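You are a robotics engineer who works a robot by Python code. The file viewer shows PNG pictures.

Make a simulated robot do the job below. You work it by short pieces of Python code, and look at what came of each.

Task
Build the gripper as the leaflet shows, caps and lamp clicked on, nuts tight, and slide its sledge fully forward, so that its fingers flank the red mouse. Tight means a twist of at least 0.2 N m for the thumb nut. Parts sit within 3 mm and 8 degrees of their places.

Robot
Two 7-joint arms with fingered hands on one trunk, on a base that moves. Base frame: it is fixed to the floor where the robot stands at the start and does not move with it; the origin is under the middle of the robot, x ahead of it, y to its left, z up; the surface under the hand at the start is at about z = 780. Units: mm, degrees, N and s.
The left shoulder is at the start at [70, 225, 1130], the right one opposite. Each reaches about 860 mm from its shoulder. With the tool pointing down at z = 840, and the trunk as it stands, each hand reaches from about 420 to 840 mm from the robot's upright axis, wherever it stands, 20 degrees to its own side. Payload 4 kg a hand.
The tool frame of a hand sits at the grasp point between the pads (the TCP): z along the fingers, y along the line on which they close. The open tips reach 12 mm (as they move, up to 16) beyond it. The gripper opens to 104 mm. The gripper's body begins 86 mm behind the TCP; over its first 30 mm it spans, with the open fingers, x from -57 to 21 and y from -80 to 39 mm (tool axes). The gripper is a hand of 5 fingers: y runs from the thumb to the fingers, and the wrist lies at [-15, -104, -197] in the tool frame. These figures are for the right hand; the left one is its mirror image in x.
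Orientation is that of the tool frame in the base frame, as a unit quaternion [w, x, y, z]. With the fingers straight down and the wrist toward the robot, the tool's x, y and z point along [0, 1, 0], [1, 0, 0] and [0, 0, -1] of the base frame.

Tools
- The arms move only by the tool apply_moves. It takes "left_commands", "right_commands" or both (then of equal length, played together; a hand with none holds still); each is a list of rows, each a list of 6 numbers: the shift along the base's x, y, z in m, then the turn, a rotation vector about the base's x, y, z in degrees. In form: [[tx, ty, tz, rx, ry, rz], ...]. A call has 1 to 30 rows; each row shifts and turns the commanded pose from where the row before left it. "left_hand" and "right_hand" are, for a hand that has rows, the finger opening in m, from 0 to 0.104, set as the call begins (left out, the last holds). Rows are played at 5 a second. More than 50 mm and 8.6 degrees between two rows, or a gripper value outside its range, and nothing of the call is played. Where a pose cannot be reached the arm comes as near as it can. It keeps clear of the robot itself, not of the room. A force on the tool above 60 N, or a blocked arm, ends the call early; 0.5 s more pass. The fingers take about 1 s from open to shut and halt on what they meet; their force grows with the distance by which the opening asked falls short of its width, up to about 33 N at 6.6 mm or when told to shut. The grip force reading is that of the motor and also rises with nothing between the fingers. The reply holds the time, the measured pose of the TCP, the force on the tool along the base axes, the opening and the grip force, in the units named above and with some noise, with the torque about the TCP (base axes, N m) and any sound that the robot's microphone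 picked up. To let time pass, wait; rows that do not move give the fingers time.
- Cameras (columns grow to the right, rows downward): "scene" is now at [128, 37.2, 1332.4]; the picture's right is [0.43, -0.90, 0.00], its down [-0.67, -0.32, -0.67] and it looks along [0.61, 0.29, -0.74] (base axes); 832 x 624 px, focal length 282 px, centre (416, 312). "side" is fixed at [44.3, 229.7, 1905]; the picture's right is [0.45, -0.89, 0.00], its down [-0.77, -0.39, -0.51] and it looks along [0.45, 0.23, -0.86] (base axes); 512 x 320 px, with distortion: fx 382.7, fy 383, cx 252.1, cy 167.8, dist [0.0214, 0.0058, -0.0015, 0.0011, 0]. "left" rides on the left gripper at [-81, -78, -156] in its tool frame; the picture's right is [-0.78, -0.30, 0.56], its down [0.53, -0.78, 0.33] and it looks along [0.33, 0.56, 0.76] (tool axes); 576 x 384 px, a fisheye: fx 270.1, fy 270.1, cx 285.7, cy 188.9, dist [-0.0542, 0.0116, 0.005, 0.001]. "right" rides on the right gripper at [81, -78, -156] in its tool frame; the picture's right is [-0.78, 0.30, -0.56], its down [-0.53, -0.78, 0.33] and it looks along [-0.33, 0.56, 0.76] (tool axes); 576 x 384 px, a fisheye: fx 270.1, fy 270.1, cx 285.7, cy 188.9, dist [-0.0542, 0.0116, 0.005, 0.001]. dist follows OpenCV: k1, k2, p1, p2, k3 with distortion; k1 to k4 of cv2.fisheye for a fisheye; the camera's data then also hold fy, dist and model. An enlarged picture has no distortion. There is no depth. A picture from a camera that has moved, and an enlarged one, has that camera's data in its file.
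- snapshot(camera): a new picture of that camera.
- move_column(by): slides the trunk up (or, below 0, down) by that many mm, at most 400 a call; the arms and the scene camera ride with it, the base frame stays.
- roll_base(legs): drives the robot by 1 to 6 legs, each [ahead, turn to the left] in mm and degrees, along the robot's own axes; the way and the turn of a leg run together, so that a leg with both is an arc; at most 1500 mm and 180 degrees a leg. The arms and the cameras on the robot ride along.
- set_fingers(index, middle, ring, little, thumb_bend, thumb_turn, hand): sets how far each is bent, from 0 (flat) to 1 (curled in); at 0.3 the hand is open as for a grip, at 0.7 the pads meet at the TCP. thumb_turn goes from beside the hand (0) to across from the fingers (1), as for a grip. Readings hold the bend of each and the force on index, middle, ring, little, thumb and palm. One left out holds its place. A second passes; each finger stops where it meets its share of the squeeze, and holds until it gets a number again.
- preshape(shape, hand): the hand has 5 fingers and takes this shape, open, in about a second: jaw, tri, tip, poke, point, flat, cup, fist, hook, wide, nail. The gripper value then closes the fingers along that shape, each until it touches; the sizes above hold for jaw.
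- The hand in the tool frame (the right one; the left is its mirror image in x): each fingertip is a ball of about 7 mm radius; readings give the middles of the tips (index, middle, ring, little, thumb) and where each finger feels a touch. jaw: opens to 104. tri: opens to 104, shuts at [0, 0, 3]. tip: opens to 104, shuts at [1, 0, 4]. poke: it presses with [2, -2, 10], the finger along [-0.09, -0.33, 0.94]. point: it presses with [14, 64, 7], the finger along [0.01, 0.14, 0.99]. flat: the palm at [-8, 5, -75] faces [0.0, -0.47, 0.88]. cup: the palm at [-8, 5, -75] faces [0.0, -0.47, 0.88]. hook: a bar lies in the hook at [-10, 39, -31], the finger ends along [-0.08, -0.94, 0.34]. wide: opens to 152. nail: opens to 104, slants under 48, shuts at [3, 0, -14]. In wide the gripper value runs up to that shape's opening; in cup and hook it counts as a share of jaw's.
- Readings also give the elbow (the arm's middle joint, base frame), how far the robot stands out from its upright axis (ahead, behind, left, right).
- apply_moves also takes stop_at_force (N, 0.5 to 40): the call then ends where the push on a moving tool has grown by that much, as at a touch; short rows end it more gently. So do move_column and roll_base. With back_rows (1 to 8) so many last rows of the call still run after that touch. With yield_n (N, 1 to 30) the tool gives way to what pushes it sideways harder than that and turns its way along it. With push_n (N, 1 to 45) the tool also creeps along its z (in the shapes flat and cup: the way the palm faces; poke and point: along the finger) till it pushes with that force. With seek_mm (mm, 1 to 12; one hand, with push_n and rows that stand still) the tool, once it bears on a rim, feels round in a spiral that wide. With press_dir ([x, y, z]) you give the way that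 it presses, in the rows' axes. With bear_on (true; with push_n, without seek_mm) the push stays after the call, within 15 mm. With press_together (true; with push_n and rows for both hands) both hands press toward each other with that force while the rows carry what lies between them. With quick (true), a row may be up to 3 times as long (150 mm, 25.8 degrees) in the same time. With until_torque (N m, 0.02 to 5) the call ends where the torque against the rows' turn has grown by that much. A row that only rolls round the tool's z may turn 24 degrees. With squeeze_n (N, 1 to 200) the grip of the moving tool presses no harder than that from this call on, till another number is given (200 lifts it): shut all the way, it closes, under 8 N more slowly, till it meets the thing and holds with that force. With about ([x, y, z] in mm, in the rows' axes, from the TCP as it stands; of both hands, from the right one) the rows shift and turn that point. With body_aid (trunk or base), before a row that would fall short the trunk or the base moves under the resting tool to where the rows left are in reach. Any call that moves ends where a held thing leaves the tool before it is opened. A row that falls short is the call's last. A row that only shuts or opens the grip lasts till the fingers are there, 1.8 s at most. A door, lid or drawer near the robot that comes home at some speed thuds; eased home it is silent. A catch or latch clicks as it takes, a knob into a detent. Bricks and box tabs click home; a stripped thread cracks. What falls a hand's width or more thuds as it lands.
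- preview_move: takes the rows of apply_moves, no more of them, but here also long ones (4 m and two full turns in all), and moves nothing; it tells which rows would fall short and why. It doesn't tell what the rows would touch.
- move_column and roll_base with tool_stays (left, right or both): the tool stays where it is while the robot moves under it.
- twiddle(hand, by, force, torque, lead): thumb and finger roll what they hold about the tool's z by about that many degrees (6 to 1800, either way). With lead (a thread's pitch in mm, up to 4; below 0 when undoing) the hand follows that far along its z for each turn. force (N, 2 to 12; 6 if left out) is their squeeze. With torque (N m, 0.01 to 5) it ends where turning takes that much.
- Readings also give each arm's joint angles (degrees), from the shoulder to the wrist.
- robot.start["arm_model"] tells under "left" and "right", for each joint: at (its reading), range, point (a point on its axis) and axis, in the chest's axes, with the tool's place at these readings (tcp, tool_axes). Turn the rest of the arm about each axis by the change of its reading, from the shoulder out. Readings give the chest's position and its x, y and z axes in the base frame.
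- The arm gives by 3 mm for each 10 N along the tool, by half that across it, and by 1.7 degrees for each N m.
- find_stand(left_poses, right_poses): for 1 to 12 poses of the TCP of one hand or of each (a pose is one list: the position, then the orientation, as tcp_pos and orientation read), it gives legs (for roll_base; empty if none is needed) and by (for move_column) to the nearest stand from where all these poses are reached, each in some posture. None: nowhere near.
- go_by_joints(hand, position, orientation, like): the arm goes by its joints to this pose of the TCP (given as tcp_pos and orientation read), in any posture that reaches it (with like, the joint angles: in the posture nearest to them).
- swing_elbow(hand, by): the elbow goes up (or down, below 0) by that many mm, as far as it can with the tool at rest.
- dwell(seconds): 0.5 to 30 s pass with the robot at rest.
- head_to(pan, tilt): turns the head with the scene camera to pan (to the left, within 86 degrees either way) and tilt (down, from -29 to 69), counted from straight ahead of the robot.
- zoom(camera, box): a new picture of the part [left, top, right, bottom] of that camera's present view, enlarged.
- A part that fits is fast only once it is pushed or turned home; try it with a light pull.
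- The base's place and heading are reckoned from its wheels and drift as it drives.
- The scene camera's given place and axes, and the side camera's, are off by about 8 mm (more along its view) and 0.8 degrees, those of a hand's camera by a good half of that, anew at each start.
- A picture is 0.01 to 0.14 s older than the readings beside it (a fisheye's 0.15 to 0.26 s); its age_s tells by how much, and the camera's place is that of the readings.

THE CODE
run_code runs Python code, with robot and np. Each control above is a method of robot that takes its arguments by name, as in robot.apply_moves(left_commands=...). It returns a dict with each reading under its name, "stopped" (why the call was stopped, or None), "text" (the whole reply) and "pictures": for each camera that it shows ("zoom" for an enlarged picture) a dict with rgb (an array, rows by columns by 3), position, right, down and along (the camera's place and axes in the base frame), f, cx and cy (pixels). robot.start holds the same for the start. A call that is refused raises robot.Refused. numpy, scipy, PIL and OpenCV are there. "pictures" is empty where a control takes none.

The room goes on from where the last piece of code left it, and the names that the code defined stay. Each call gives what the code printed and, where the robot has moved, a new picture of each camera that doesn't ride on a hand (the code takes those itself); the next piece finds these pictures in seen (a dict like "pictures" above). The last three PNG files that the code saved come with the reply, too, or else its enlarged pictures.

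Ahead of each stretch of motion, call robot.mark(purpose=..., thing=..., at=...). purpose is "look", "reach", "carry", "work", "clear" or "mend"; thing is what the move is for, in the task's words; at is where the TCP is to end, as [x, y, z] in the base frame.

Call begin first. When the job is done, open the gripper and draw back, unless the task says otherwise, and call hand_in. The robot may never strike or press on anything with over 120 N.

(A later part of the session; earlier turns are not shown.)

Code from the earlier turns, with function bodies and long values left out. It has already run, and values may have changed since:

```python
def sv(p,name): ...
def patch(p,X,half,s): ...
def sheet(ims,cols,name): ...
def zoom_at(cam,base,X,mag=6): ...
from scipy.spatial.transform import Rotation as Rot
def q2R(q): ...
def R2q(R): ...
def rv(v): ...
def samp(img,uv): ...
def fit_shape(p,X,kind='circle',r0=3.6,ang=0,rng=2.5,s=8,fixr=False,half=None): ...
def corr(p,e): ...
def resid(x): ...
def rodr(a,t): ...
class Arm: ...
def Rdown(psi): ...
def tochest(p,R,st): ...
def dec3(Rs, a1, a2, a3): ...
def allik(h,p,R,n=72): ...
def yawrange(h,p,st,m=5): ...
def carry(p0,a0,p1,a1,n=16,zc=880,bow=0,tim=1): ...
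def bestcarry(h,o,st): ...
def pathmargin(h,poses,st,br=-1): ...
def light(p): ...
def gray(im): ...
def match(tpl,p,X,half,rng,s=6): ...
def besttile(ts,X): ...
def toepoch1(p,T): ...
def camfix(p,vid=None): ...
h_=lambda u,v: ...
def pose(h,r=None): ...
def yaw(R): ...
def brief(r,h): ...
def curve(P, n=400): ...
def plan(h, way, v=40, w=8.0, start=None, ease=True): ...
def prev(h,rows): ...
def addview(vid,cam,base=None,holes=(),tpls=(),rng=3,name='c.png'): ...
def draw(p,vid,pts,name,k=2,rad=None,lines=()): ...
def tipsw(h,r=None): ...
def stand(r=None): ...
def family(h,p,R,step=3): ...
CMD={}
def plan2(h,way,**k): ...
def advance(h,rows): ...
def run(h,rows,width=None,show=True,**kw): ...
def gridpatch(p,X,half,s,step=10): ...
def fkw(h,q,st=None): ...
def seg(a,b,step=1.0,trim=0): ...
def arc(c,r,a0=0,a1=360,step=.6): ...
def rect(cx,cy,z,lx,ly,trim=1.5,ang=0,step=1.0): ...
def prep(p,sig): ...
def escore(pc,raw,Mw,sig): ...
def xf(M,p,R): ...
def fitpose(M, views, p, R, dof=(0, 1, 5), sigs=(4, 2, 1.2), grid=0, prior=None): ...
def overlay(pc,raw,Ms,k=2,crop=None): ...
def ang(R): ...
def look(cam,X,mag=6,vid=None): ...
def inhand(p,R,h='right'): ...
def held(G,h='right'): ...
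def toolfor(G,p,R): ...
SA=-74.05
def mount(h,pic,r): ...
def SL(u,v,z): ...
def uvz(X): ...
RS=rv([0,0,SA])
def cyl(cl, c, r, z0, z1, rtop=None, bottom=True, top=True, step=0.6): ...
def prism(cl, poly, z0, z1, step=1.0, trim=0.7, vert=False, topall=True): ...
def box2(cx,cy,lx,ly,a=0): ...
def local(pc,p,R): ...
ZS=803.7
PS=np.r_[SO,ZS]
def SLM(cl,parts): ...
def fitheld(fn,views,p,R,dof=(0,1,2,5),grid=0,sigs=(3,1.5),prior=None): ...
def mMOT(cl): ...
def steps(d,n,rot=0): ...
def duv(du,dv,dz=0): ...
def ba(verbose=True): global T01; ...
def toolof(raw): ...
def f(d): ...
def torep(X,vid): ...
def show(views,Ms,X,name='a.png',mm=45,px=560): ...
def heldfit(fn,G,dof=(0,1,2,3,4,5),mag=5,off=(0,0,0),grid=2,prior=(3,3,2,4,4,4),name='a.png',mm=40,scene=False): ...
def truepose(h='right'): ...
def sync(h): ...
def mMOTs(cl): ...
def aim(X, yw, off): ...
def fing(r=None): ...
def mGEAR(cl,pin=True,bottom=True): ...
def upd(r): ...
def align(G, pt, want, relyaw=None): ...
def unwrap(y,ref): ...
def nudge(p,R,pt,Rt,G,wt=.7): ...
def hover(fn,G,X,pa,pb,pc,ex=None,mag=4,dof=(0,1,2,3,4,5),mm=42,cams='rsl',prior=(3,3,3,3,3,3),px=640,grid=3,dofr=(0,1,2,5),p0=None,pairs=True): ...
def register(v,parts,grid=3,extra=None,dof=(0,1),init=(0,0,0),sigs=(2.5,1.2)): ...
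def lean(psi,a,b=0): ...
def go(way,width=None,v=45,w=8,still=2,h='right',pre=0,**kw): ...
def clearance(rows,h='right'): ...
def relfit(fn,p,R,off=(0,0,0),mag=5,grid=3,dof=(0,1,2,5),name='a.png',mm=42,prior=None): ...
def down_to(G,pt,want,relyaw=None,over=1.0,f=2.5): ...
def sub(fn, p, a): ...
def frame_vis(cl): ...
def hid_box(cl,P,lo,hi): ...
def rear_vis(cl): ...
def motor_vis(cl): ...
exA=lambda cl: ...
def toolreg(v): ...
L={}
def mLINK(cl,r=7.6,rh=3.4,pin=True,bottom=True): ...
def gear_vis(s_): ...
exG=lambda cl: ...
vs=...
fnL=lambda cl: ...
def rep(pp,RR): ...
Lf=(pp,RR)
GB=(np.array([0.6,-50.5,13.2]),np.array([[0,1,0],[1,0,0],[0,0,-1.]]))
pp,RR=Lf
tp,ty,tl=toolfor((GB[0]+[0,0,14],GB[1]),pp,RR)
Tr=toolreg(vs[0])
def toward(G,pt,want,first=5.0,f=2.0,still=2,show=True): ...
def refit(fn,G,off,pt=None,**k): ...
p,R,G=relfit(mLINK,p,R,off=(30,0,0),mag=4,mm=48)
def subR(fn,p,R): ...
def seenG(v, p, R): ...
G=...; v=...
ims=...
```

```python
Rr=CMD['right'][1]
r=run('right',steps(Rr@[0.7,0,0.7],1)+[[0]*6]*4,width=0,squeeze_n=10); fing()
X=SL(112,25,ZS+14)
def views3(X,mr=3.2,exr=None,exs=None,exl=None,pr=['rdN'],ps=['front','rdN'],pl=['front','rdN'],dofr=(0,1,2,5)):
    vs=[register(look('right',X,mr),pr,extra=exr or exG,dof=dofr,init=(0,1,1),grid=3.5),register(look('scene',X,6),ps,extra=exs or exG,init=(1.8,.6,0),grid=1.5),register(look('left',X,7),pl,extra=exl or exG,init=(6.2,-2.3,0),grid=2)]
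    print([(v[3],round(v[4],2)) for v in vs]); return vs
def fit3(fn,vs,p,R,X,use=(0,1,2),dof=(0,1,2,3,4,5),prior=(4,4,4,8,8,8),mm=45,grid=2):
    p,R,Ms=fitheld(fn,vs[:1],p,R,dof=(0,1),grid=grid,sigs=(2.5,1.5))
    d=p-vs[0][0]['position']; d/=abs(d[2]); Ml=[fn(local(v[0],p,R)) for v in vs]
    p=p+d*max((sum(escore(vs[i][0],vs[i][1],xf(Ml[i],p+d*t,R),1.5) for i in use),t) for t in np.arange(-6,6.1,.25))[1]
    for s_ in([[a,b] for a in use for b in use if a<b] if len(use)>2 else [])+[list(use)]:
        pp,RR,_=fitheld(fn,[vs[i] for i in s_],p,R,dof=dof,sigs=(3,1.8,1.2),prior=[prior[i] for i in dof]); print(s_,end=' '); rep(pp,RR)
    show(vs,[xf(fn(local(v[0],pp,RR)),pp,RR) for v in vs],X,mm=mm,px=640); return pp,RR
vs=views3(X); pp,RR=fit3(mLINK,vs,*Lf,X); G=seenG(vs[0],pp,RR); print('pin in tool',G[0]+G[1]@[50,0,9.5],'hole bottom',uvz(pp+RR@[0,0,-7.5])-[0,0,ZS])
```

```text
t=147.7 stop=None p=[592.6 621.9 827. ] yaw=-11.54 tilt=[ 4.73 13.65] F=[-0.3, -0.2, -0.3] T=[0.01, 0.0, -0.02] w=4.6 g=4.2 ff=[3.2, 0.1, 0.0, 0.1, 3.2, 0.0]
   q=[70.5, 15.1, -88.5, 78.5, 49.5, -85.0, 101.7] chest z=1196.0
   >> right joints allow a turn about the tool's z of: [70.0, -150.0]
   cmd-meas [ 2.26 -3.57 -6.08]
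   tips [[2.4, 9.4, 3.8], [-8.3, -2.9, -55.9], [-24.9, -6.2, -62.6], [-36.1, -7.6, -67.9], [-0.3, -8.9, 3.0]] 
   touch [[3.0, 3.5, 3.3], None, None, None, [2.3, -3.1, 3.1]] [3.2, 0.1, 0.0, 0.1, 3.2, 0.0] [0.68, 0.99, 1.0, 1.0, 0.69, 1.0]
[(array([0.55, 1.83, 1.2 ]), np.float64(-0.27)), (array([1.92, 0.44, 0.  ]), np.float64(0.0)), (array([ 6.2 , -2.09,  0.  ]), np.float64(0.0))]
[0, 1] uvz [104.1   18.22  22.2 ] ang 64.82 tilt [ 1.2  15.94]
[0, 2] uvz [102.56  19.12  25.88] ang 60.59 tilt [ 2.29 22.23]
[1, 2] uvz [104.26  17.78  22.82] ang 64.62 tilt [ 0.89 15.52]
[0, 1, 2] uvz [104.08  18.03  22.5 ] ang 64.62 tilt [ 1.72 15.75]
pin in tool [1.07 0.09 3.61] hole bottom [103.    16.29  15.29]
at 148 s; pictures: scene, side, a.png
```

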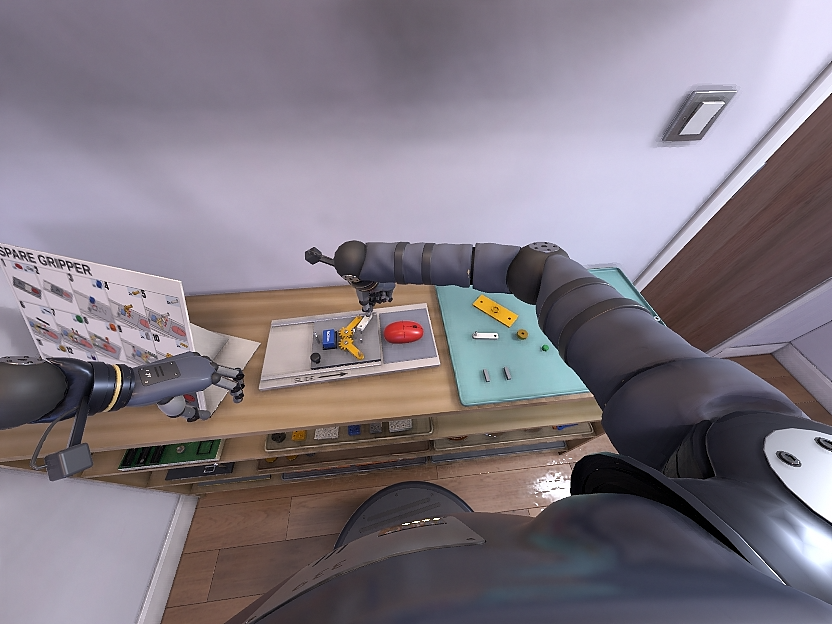

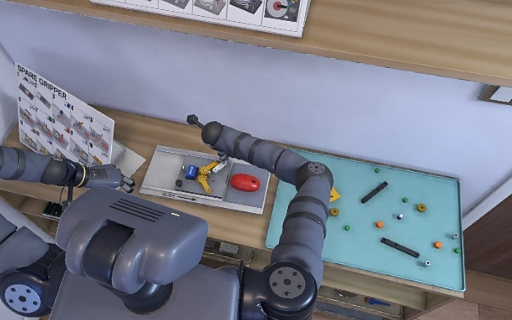

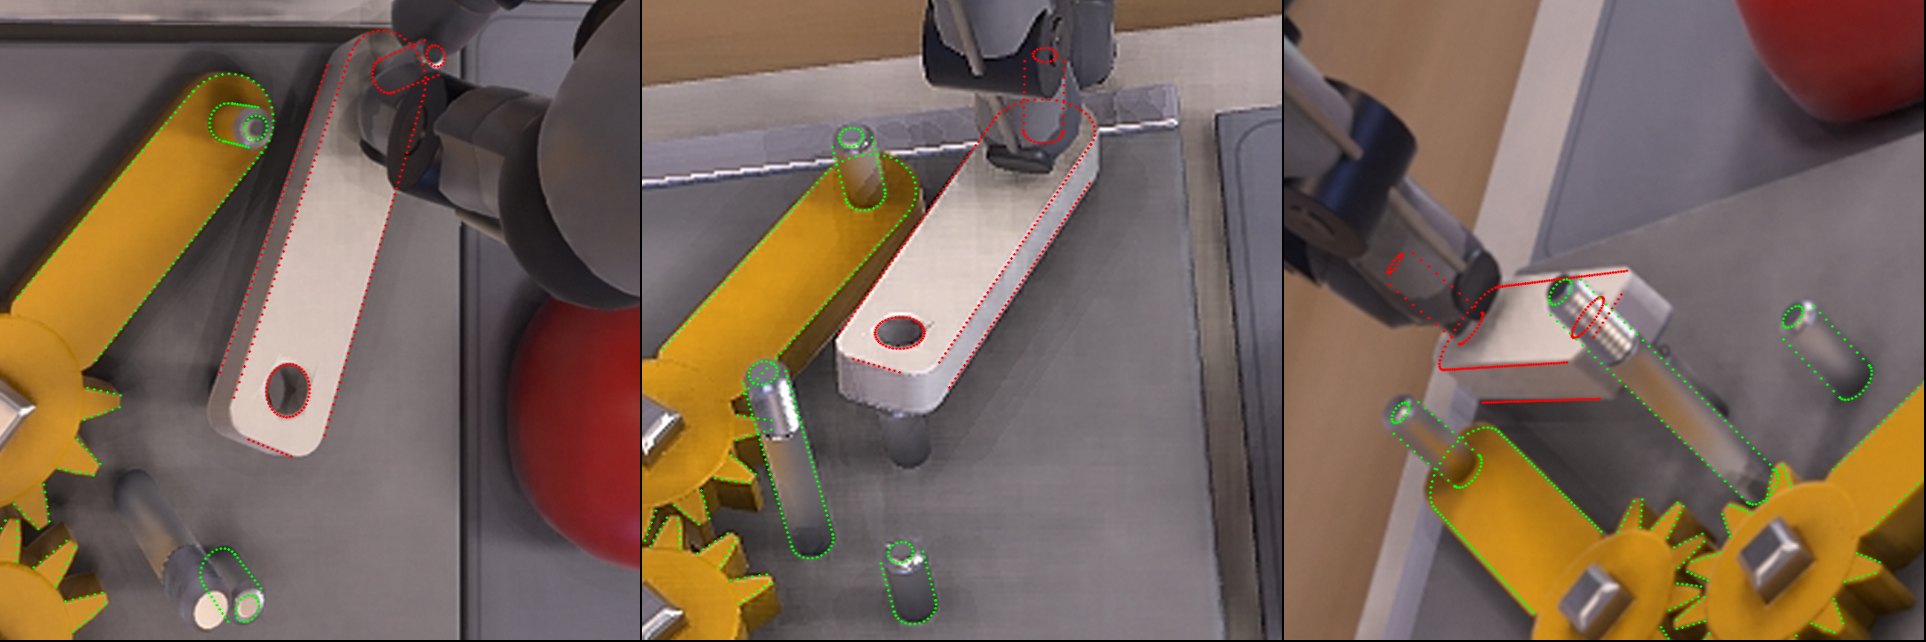

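```python
sync('right')
def swing(p,R,pt,Rt,G,n,lift=0):
    # rows that take the held part from (p,R) to (pt,Rt), its origin on a straight line
    w=Rot.from_matrix(Rt@R.T).as_rotvec(); arm=-CMD['right'][1]@G[0]; rows=[]; prev=arm.copy()
    for k in range(1,n+1):
        cur=(np.array(pt)-p)*k/n+Rot.from_rotvec(w*k/n).as_matrix()@arm+[0,0,lift*np.sin(np.pi*k/n)]
        rows.append([float(x) for x in np.r_[(cur-prev)/1000,np.degrees(w)/n]]); prev=cur
    return rows
robot.mark(purpose='carry',thing='first white link',at=[float(x) for x in SL(134,51,ZS+20)])
Rt=rv([0,0,SA+50]); pt=SL(102,13,ZS+23)
r=run('right',swing(pp,RR,pt,Rt,G,4,lift=.7)+[[0]*6]*2); fing()
X=SL(112,22,ZS+18)
vs=views3(X); pp,RR=fit3(mLINK,vs,pt,Rt,X); G=seenG(vs[0],pp,RR); print('pin in tool',G[0]+G[1]@[50,0,9.5],'hole bottom',uvz(pp+RR@[0,0,-7.5])-[0,0,ZS])
```

```text
t=149.1 stop=None p=[582.6 609.5 843. ] yaw=-25.58 tilt=[ 0.09 -1.43] F=[0.3, 0.4, 0.1] T=[0.02, 0.04, -0.03] w=4.7 g=4.3 ff=[3.6, 0.0, 0.1, 0.1, 3.7, 0.1]
   q=[72.3, 9.5, -94.1, 82.0, 41.0, -101.4, 122.4] chest z=1193.4
   >> right joints allow a turn about the tool's z of: [90.0, -100.0]
   cmd-meas [-0.05  2.06 -2.01]
   tips [[2.4, 9.4, 3.8], [-8.3, -2.9, -55.9], [-24.9, -6.2, -62.6], [-35.6, -5.6, -68.6], [0.2, -7.4, 1.9]] 
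   touch [[2.5, 3.8, 3.5], None, None, None, [2.2, -2.2, 2.9]] [3.6, 0.0, 0.1, 0.1, 3.7, 0.1] [0.68, 0.99, 1.0, 1.0, 0.69, 1.0]
[(array([0.4 , 1.94, 2.1 ]), np.float64(-0.46)), (array([1.92, 0.35, 0.  ]), np.float64(0.0)), (array([ 6.19, -2.38,  0.  ]), np.float64(0.0))]
[0, 1] uvz [101.14  14.45  26.18] ang 49.65 tilt [1.04 1.93]
[0, 2] uvz [101.38  14.23  25.36] ang 49.26 tilt [0.98 2.29]
[1, 2] uvz [101.58  14.31  26.83] ang 49.65 tilt [2.75 2.83]
[0, 1, 2] uvz [101.24  14.44  26.24] ang 49.48 tilt [1.85 2.4 ]
pin in tool [0.89 0.94 3.85] hole bottom [100.86  14.36  18.75]
at 149 s; pictures: scene, side, a.png
```

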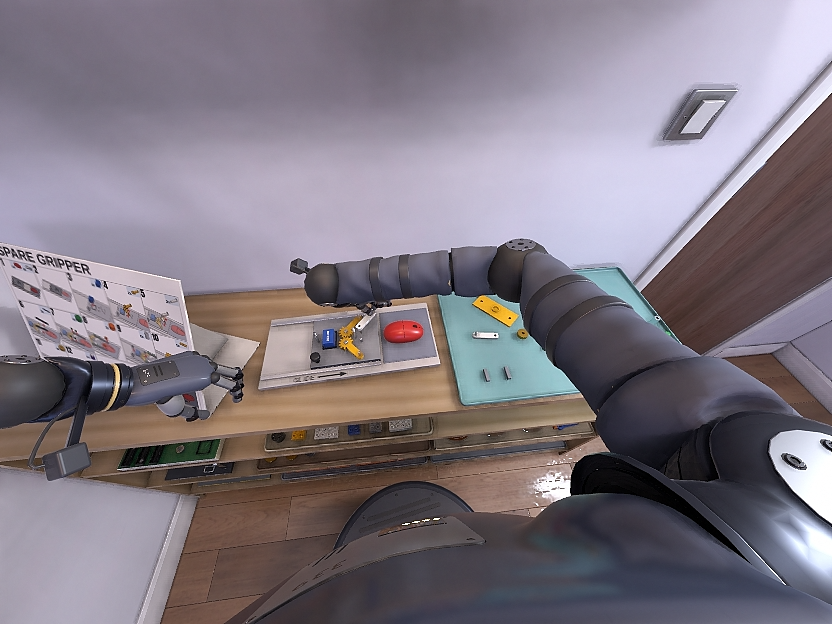

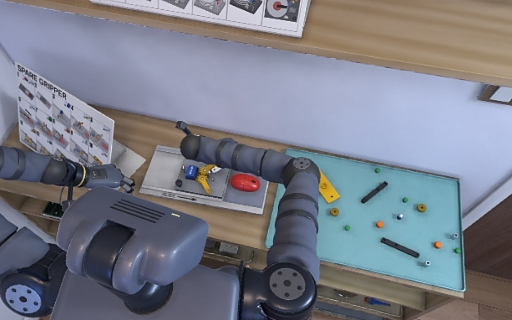

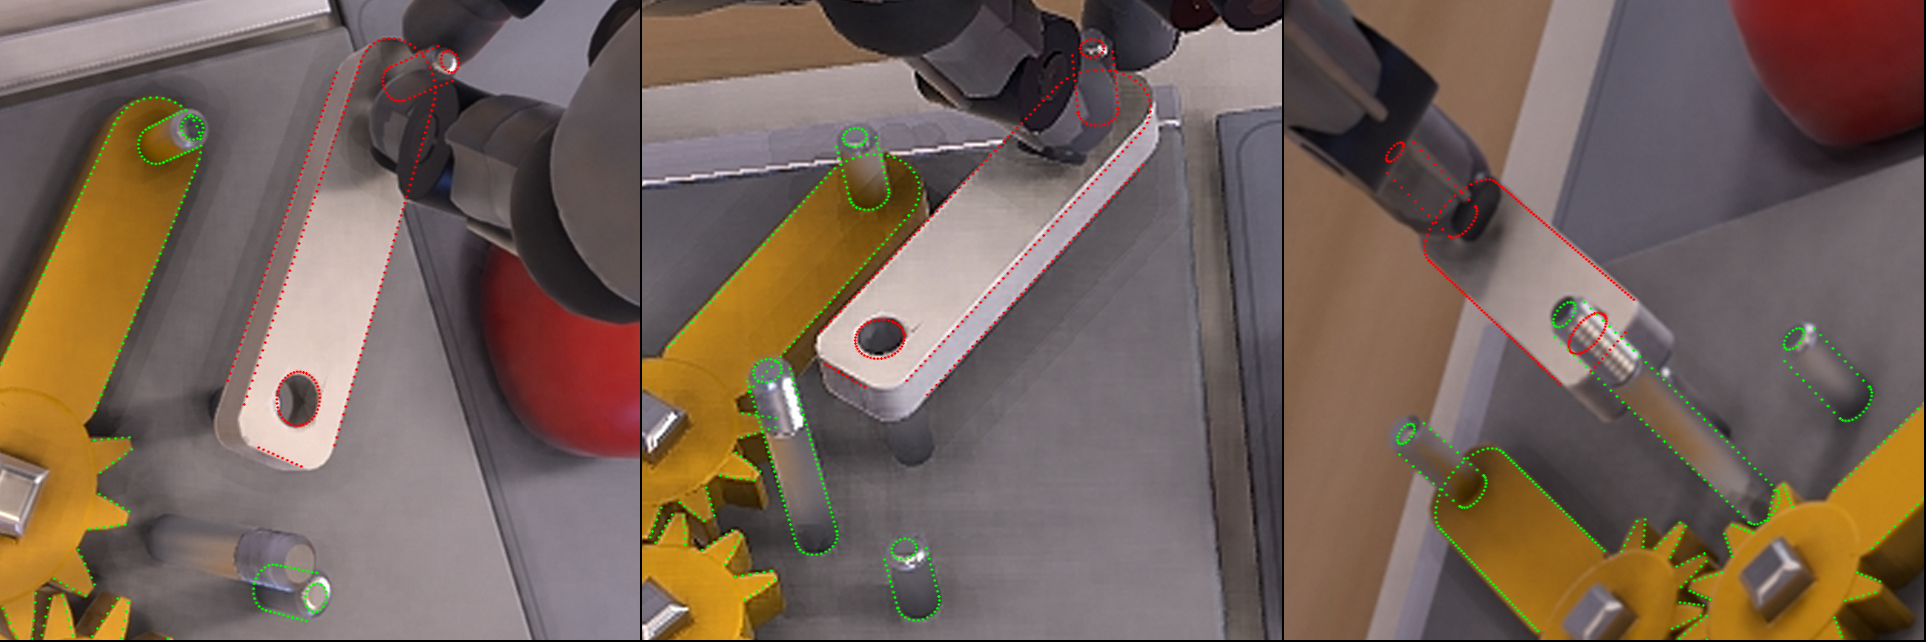

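```python
Rt=rv([0,0,SA+50])@rv([0,.6,0]); pt=SL(101.8,13.3,ZS+24.0)
r=run('right',swing(pp,RR,pt,Rt,G,2)+[[0]*6]*2); fing()
X=SL(112,22,ZS+16)
vs=views3(X); pp,RR=fit3(mLINK,vs,pt,Rt,X); G=seenG(vs[0],pp,RR); print('pin in tool',G[0]+G[1]@[50,0,9.5],'hole bottom',uvz(pp+RR@[0,0,-7.5])-[0,0,ZS])
```

```text
t=149.9 stop=None p=[582.3 609.9 842.1] yaw=-25.14 tilt=[-2.21 -2.08] F=[-0.2, 0.5, -0.4] T=[0.0, 0.02, 0.0] w=4.1 g=4.6 ff=[3.4, 0.0, 0.1, 0.1, 3.4, 0.0]
   q=[72.4, 8.2, -95.1, 80.8, 40.8, -102.6, 121.4] chest z=1193.4
   >> right joints allow a turn about the tool's z of: [80.0, -100.0]
   cmd-meas [-0.66  1.77 -1.75]
   tips [[0.9, 9.1, 4.4], [-8.3, -2.9, -55.9], [-24.9, -6.2, -62.6], [-35.6, -5.6, -68.6], [-0.2, -7.9, 3.1]] 
   touch [[2.1, 3.7, 4.2], None, None, None, [1.7, -2.1, 3.3]] [3.4, 0.0, 0.1, 0.1, 3.4, 0.0] [0.68, 0.99, 1.0, 1.0, 0.69, 1.0]
[(array([-0.47,  0.27,  0.71]), np.float64(-0.26)), (array([1.9 , 0.47, 0.  ]), np.float64(0.0)), (array([ 5.91, -2.06,  0.  ]), np.float64(0.0))]
[0, 1] uvz [102.5   12.91  23.29] ang 49.9 tilt [-1.77  0.13]
[0, 2] uvz [102.66  12.85  23.3 ] ang 49.41 tilt [-0.6   1.76]
[1, 2] uvz [102.55  12.33  24.07] ang 50.04 tilt [0.26 1.63]
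[0, 1, 2] uvz [102.56  12.78  23.48] ang 49.76 tilt [-0.19  1.15]
pin in tool [0.73 0.77 4.48] hole bottom [102.48  12.65  15.99]
at 150 s; pictures: scene, side, a.png
```

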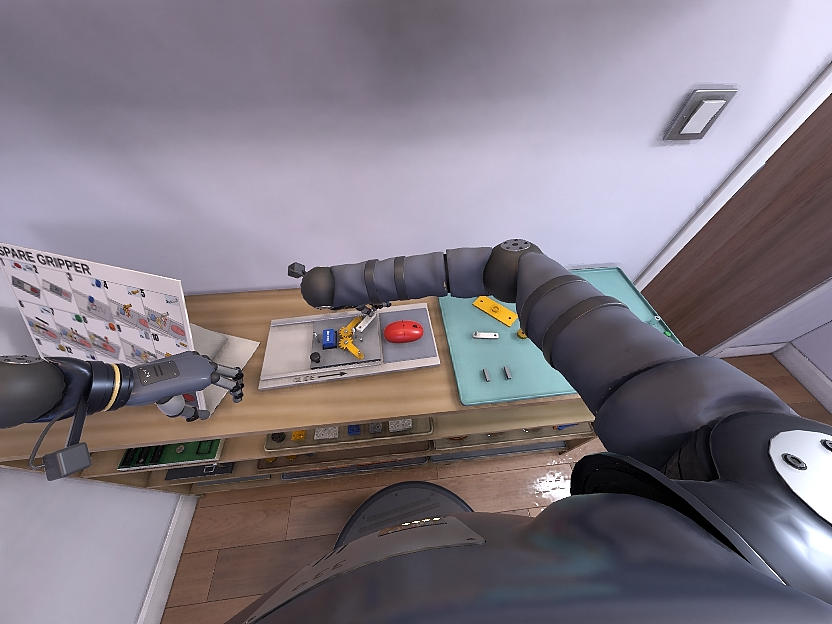

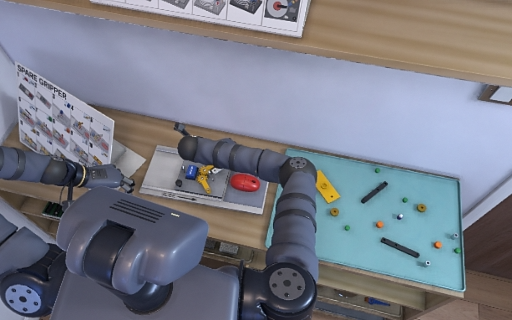

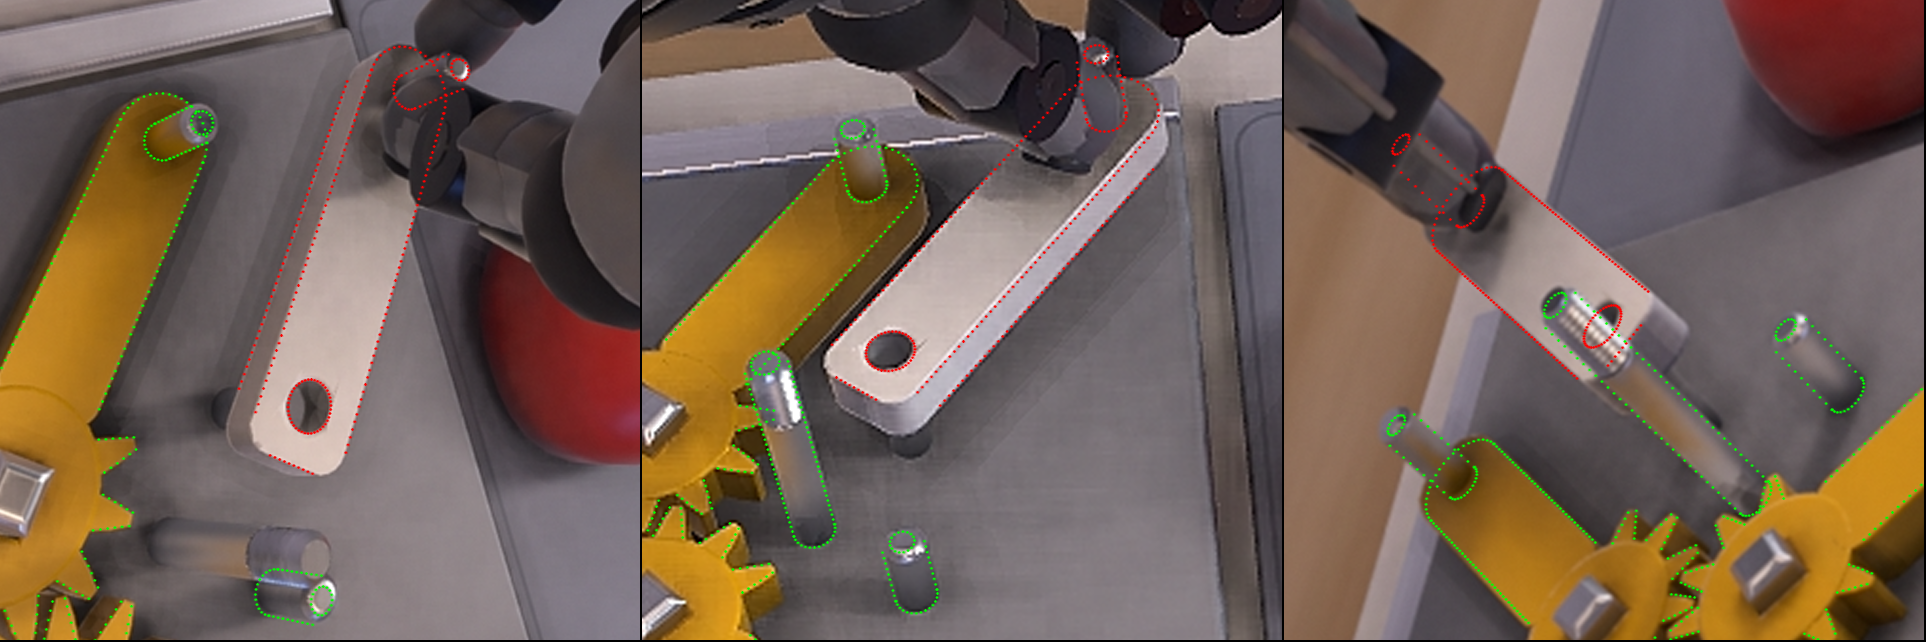

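```python
r=run('right',steps(duv(-0.45,0.35,-1),1)+steps([0,0,-6],2)+[[0]*6],stop_at_force=2.5); fing()
X=SL(112,22,ZS+12)
vs=views3(X); pp,RR=fit3(mLINK,vs,SL(102,13,ZS+17),Rt,X); hb=uvz(pp+RR@[0,0,-7.5])-[0,0,ZS]; print('hole bottom',hb)
if hb[2]<11 and not r['stopped']:
    r=run('right',steps([0,0,-hb[2]-.3],3)+[[0]*6],stop_at_force=2.5); fing()
    X=SL(112,22,ZS+8)
    vs=views3(X); pp,RR=fit3(mLINK,vs,SL(102,13,ZS+8),Rt,X); print('pin',uvz(pp+RR@[50,0,0])-[0,0,ZS])
```

```text
t=151.0 stop=None p=[583.2 611.7 835.1] yaw=-25.14 tilt=[-2.11 -2.02] F=[0.0, 0.6, -0.3] T=[-0.03, 0.01, 0.02] w=3.3 g=4.8 ff=[3.5, 0.0, 0.1, 0.0, 3.5, 0.1]
   q=[71.8, 7.9, -95.4, 80.0, 40.3, -101.9, 121.4] chest z=1193.4
   >> right joints allow a turn about the tool's z of: [80.0, -100.0]
   cmd-meas [-1.35  0.5  -1.75]
   tips [[1.6, 7.2, 4.1], [-8.3, -2.9, -55.9], [-24.9, -6.2, -62.6], [-35.6, -5.6, -68.6], [1.2, -8.7, 3.3]] 
   touch [[1.4, 2.6, 3.9], None, None, None, [2.6, -3.2, 3.3]] [3.5, 0.0, 0.1, 0.0, 3.5, 0.1] [0.68, 0.99, 1.0, 1.0, 0.69, 1.0]
[(array([-0.26,  1.37,  1.51]), np.float64(-0.28)), (array([1.89, 0.46, 0.  ]), np.float64(0.0)), (array([ 6.06, -2.12,  0.  ]), np.float64(0.0))]
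[0, 1] uvz [101.89  13.59  14.12] ang 49.5 tilt [-2.69 -2.05]
[0, 2] uvz [101.86  13.59  14.35] ang 48.74 tilt [-1.79 -0.1 ]
[1, 2] uvz [101.91  13.18  14.83] ang 49.73 tilt [-1.22 -0.03]
[0, 1, 2] uvz [101.88  13.53  14.25] ang 49.32 tilt [-2.39 -1.56]
hole bottom [102.25  13.48   6.76]
t=152.0 stop=None p=[582.3 610.5 826.5] yaw=-25.13 tilt=[-2.3  -2.14] F=[-0.9, 0.0, 0.3] T=[-0.01, 0.01, 0.03] w=3.3 g=4.5 ff=[3.4, 0.0, 0.1, 0.1, 3.5, 0.1]
   q=[71.1, 7.6, -95.7, 79.0, 39.7, -101.2, 121.4] chest z=1193.4
   >> right joints allow a turn about the tool's z of: [80.0, -100.0]
   cmd-meas [-0.45  1.7  -0.21]
   tips [[1.6, 7.2, 4.1], [-8.3, -2.9, -55.9], [-24.9, -6.2, -62.6], [-35.6, -5.6, -68.6], [1.0, -7.5, 3.3]] 
   touch [[1.0, 2.6, 4.8], None, None, None, [2.3, -2.8, 3.2]] [3.4, 0.0, 0.1, 0.1, 3.5, 0.1] [0.68, 0.99, 1.0, 1.0, 0.69, 1.0]
[(array([-0.  ,  0.41, -1.79]), np.float64(-0.19)), (array([1.91, 0.34, 0.  ]), np.float64(0.0)), (array([ 6.07, -2.04,  0.  ]), np.float64(0.0))]
[0, 1] uvz [102.26  13.49   8.42] ang 50.26 tilt [-2.75 -1.09]
[0, 2] uvz [102.22  13.58   8.61] ang 50.15 tilt [-4.81 -0.22]
[1, 2] uvz [101.98  13.21   8.6 ] ang 50.38 tilt [-0.47  0.67]
[0, 1, 2] uvz [102.17  13.47   8.55] ang 50.24 tilt [-3.86 -0.33]
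pin [134.15  51.91   8.84]
at 152 s; pictures: scene, side, a.png
```

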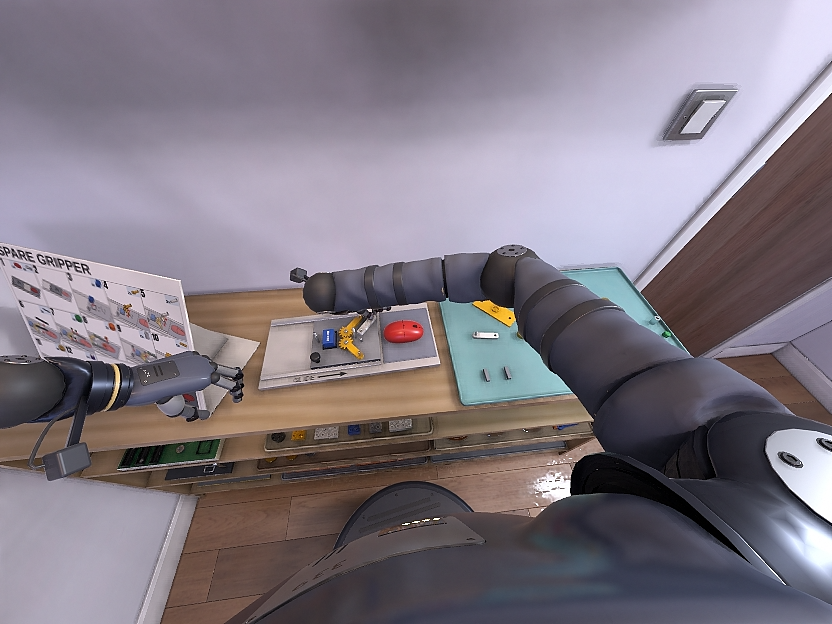

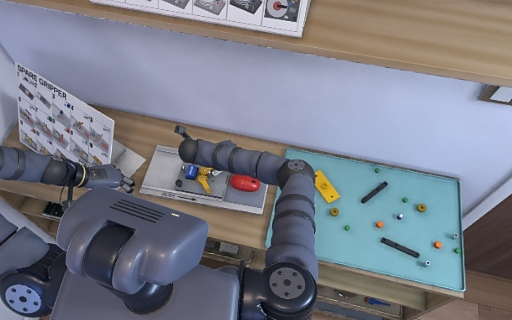

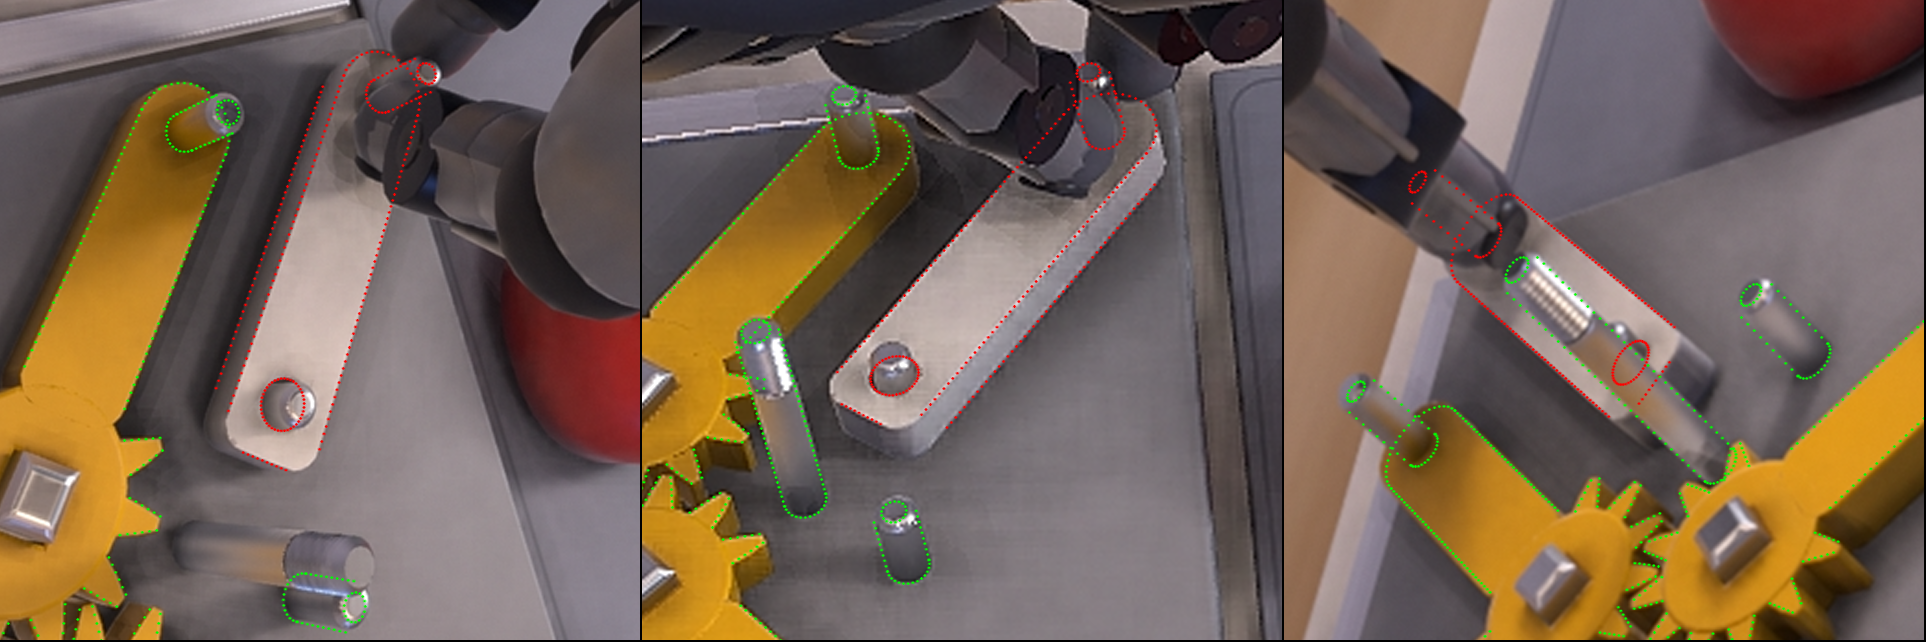

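```python
robot.mark(purpose='clear',thing='first white link',at=[float(x) for x in CMD['right'][0]+[0,0,25]])
r=run('right',steps([0,0,-.4],1)+[[0]*6],width=16); fing()
p,R=L['l1']; pin=p+R@[50,0,0]; tgt=pin+[0,0,13+14]; yw=ang(R)-180
sync('right'); p0=CMD['right'][0]; y0=yaw(CMD['right'][1]); l0=np.degrees(Rot.from_matrix(CMD['right'][1]@Rdown(y0).T).as_rotvec())
if r['right_gripper_width']>10:
    robot.mark(purpose='reach',thing='second white link',at=[float(x) for x in pin+[0,0,13]])
    way=[(p0+[0,0,22],y0,l0),(p0+[4,-70,34],y0-14,l0*.5),(tgt+[2,28,22],yw+5),(tgt,yw)]
    r=go(way,v=36,w=7,still=3)
    if r: p,R,G=relfit(mLINK,p,R,off=(30,0,0),mag=4,mm=48); print('pin in tool',G[0]+G[1]@[50,0,9.5])
```

```text
t=153.7 stop=None p=[583.2 611.6 827.1] yaw=-25.14 tilt=[-2.21 -2.08] F=[0.3, -0.2, 1.9] T=[0.02, 0.03, 0.0] w=17.9 g=0.1 ff=[0.0, 0.1, 0.0, 0.0, 1.8, 0.1]
   q=[71.0, 7.6, -95.7, 78.9, 39.6, -101.1, 121.4] chest z=1193.4
   >> right joints allow a turn about the tool's z of: [80.0, -100.0]
   cmd-meas [-1.35  0.6  -1.21]
   tips [[-0.9, 14.7, 4.3], [-7.6, -3.7, -47.4], [-25.4, -6.9, -56.7], [-36.1, -8.6, -61.6], [0.0, -17.3, 2.9]] 
   touch [None, None, None, None, [4.6, -21.4, 11.2]] [0.0, 0.1, 0.0, 0.0, 1.8, 0.1] [0.63, 0.93, 0.95, 0.97, 0.63, 1.0]
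rows 13 wall 92
t=156.5 stop=None p=[578.8 345.5 821. ] yaw=-83.93 tilt=[-0.1  -0.35] F=[-0.8, 0.2, 0.9] T=[0.01, 0.0, -0.05] w=17.0 g=0.2 ff=[0.1, 0.0, 0.0, 0.0, 0.0, 0.0]
   q=[76.4, 40.8, -103.2, 99.3, 68.3, -106.7, 169.0] chest z=1193.5
   >> right joints allow a turn about the tool's z of: [10.0, -140.0]
   cmd-meas [-1.09  1.4  -0.67]
in tool [-0.64 46.97 28.2 ] yaw rel 179.85 tilt [0. 0.] world [581.78 299.81 793.09]
pin in tool [-0.47 -3.01 18.6 ]
at 157 s; pictures: scene, side, a.png
```

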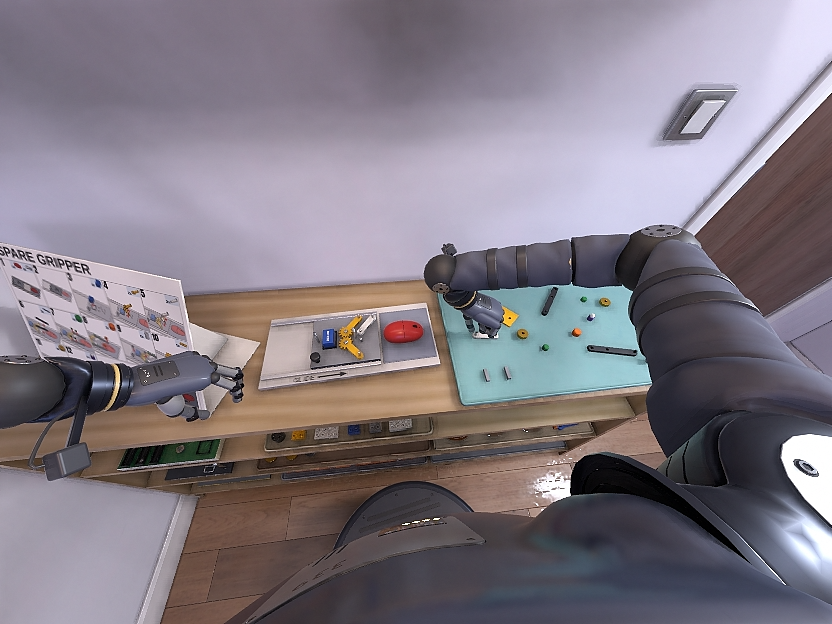

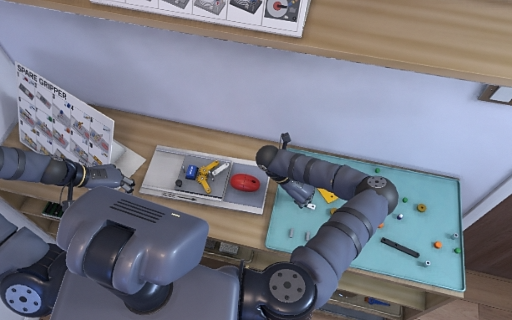

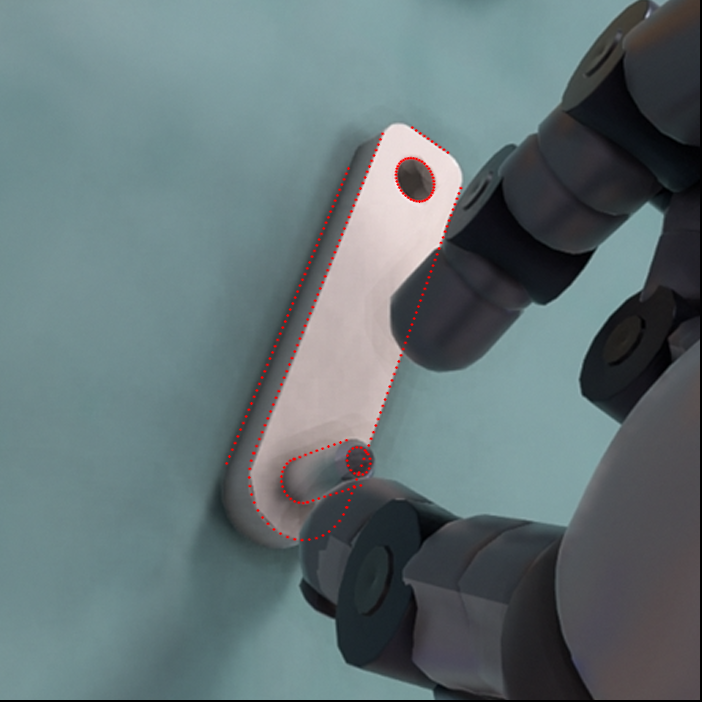

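```python
r=toward(G,(50,0,9.5),(0.2,0,4.6)); fing()
p,R,G=relfit(mLINK,p,R,off=(30,0,0),mag=4,mm=48); print('pin in tool',G[0]+G[1]@[50,0,9.5])
p2,R2,G2=relfit(mLINK,p,R,off=(25,0,0),mag=5,mm=48); print('pin in tool',G2[0]+G2[1]@[50,0,9.5])
```

```text
tool shift [-0.67 -3.01 14.  ]
t=157.7 stop=None p=[576.2 348.9 807.3] yaw=-83.70 tilt=[-0.11 -0.01] F=[0.3, -0.1, 0.2] T=[0.01, 0.01, 0.02] w=17.0 g=0.0 ff=[0.0, 0.0, 0.0, 0.0, 0.0, 0.0]
   q=[74.8, 39.8, -103.6, 98.0, 67.3, -105.6, 169.4] chest z=1193.5
   >> right joints allow a turn about the tool's z of: [10.0, -140.0]
   cmd-meas [ 0.51  0.92 -0.97]
   tips [[-0.9, 14.7, 4.3], [-7.6, -3.7, -47.4], [-25.0, -7.4, -55.1], [-36.1, -8.6, -61.6], [0.0, -16.2, 2.8]] 
   touch None [0.0, 0.0, 0.0, 0.0, 0.0, 0.0] [0.63, 0.93, 0.95, 0.96, 0.64, 1.0]
in tool [ 1.72 49.09 12.9 ] yaw rel 179.57 tilt [0. 0.] world [582.7  298.89 793.58]
pin in tool [ 2.13 -0.87  3.23]
in tool [ 1.76 48.97 12.78] yaw rel 179.47 tilt [0. 0.] world [582.73 299.02 793.7 ]
pin in tool [ 2.25 -1.    3.11]
at 158 s; pictures: scene, side, a.png
```

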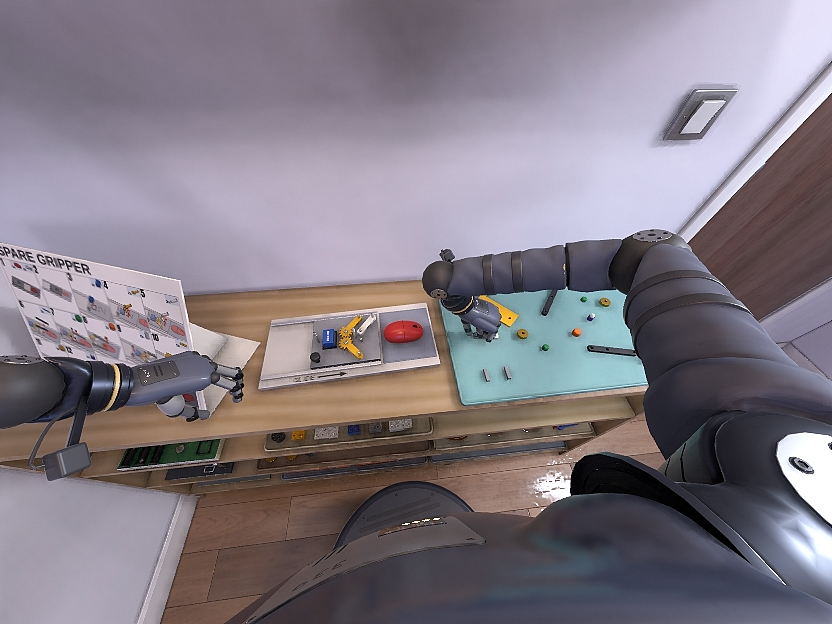

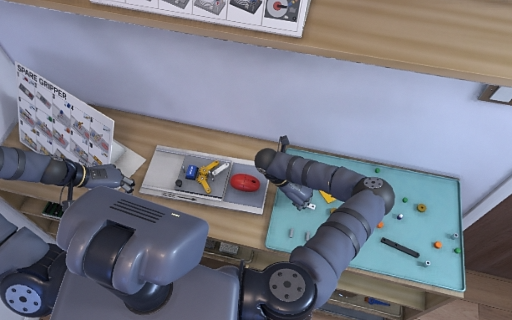

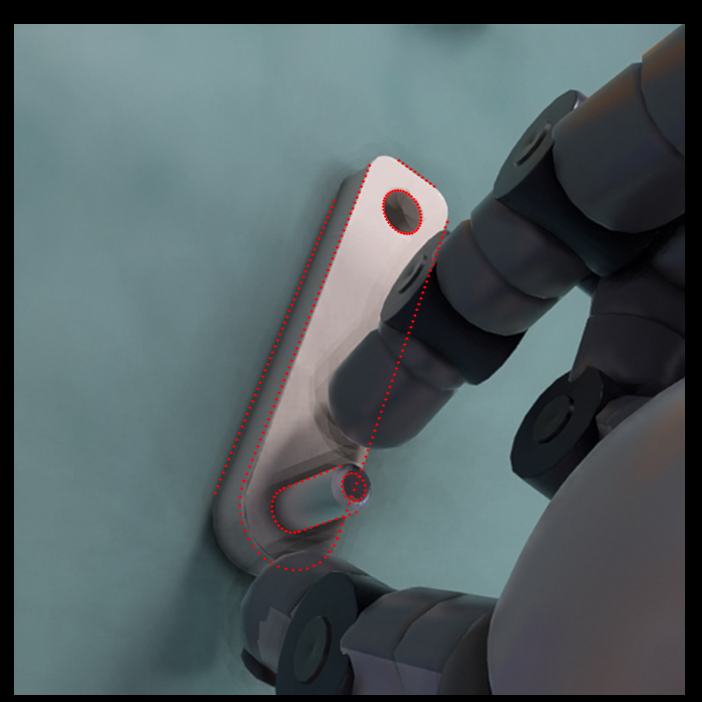

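```python
Rr=CMD['right'][1]
r=run('right',steps(Rr@[1.5,-0.6,0.1],1)+[[0]*6]*1)
p,R,G=relfit(mLINK,p,R,off=(30,0,0),mag=4,mm=48); q=G[0]+G[1]@[50,0,9.5]; xq=q[0]+(q[2]-4.0)*0.5; print('pin in tool',q,xq)
if abs(xq-.3)<.7:
    r=run('right',[[0]*6]*5,width=0,squeeze_n=10); fing()
    p,R,G=relfit(mLINK,p,R,off=(30,0,0),mag=4,mm=48); print('pin in tool',G[0]+G[1]@[50,0,9.5])
```

```text
t=158.3 stop=None p=[578.4 349.7 807.9] yaw=-83.70 tilt=[-0.11 -0.01] F=[-0.5, 0.2, -0.2] T=[0.01, -0.05, -0.01] w=17.0 g=0.0 ff=[0.1, 0.0, 0.0, 0.1, 0.0, 0.1]
   q=[74.9, 39.5, -103.5, 97.5, 67.3, -105.5, 169.1] chest z=1193.5
   >> right joints allow a turn about the tool's z of: [10.0, -140.0]
   cmd-meas [-0.27  0.88 -1.67]
in tool [ 0.45 49.2  12.97] yaw rel 179.55 tilt [0. 0.] world [582.53 300.61 793.7 ]
pin in tool [ 0.87 -0.78  3.37] 0.5510844353064295
t=160.4 stop=None p=[578.2 349.7 807.9] yaw=-83.70 tilt=[-0.11 -0.12] F=[0.9, -0.7, 0.2] T=[-0.03, 0.01, -0.01] w=4.4 g=9.7 ff=[8.8, 0.0, 0.0, 0.0, 8.7, 0.1]
   q=[74.9, 39.5, -103.5, 97.5, 67.3, -105.5, 169.1] chest z=1193.5
   >> right joints allow a turn about the tool's z of: [10.0, -140.0]
   cmd-meas [-0.07  0.88 -1.67]
   tips [[0.7, 7.4, 3.1], [-8.1, -3.6, -58.2], [-24.6, -6.1, -63.1], [-35.8, -7.3, -68.6], [-0.5, -8.2, 2.3]] 
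   touch [[-0.2, 3.3, 3.7], None, None, None, [-1.5, -2.0, 1.4]] [8.8, 0.0, 0.0, 0.0, 8.7, 0.1] [0.7, 1.0, 1.0, 1.0, 0.69, 1.0]
in tool [ 2.88 48.44 12.05] yaw rel -179.38 tilt [0. 0.] world [584.68 301.68 794.65]
pin in tool [ 2.36 -1.53  2.43]
at 160 s; pictures: scene, side, a.png
```

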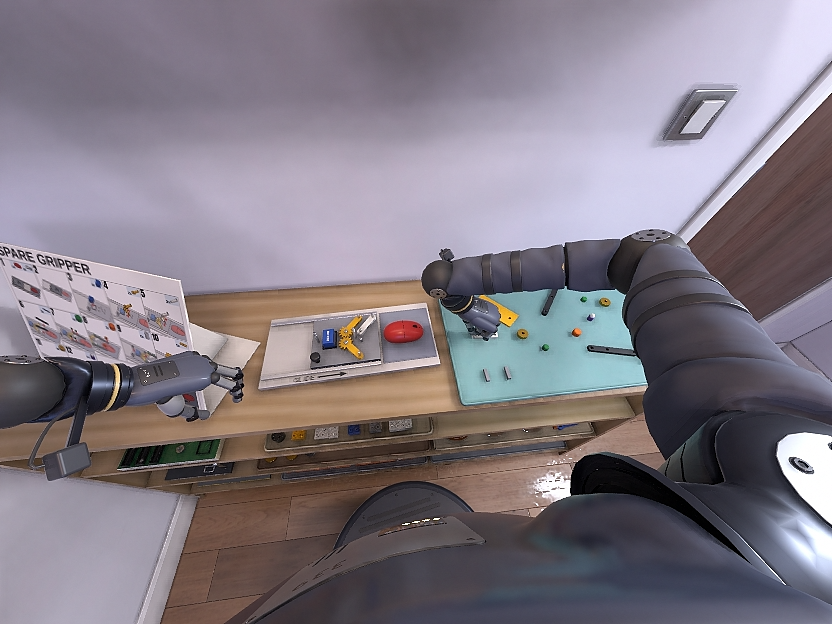

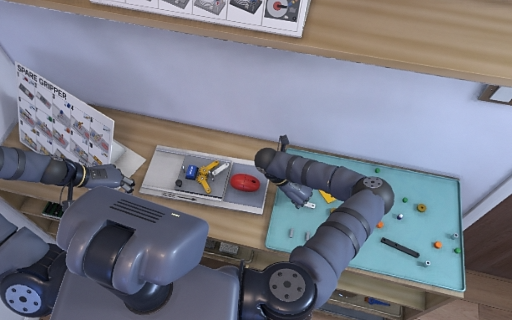

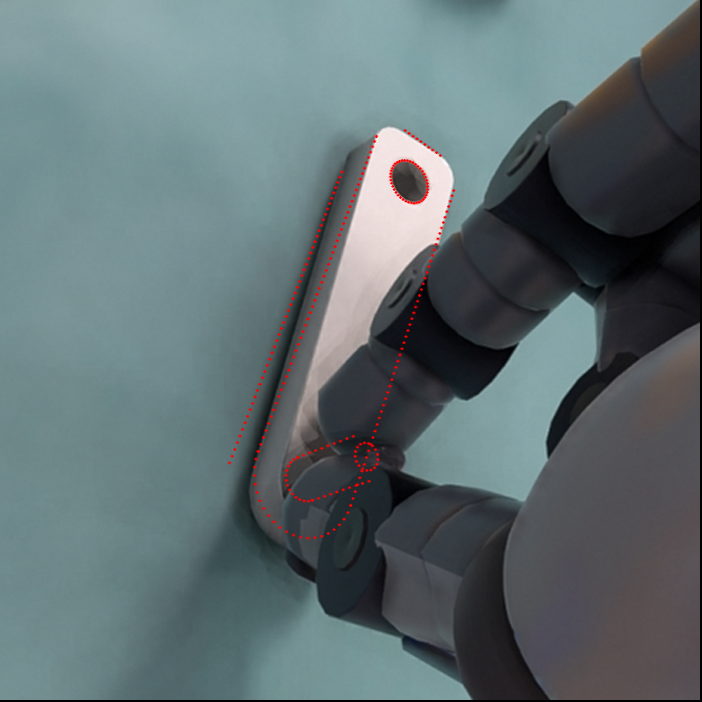

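```python
def search(fn,a,p,R,yaws=(-6,-3,0,3,6),dof=(0,1,2,3,4,5),prior=(3,3,2,4,4,8),piv=(0,0,0),grid=3):
    c=[]
    for y_ in yaws:
        R2=rv([0,0,y_])@R; p2=p+(R-R2)@np.array(piv,float)
        pp,RR,Ms=fitheld(fn,[a],p2,R2,dof=(0,1,5),grid=grid,sigs=(2.5,1.5)); c.append((escore(*a[:2],Ms[0],1.3),pp,RR))
    _,pp,RR=max(c,key=lambda t:t[0])
    return fitheld(fn,[a],pp,RR,dof=dof,sigs=(2,1.2),prior=[prior[i] for i in dof])
p0_,R0_=np.array([582.53,300.61,793.7]),R
a=look('right',p0_+R@[30,0,0],4); pp,RR,Ms=search(mLINK,a,p0_,R0_)
tq,tR=toolof(a[1]); G=(tR.T@(pp-tq),tR.T@RR); print(G[0],'pin',G[0]+G[1]@[50,0,9.5],ang(RR)-yaw(tR),np.degrees(Rot.from_matrix(rv([0,0,-ang(RR)])@RR).as_rotvec()))
show([a],Ms,pp+RR@[30,0,0],mm=45,px=800)
b=look('scene',pp+RR@[30,0,0],8); sv(b[1],'b.png')
```

```text
[ 2.17 49.44 13.25] pin [-1.32 -0.1   2.17] 183.96622389886636 [-0.47 -1.67 -0.01]
at 160 s; pictures: a.png, b.png
```

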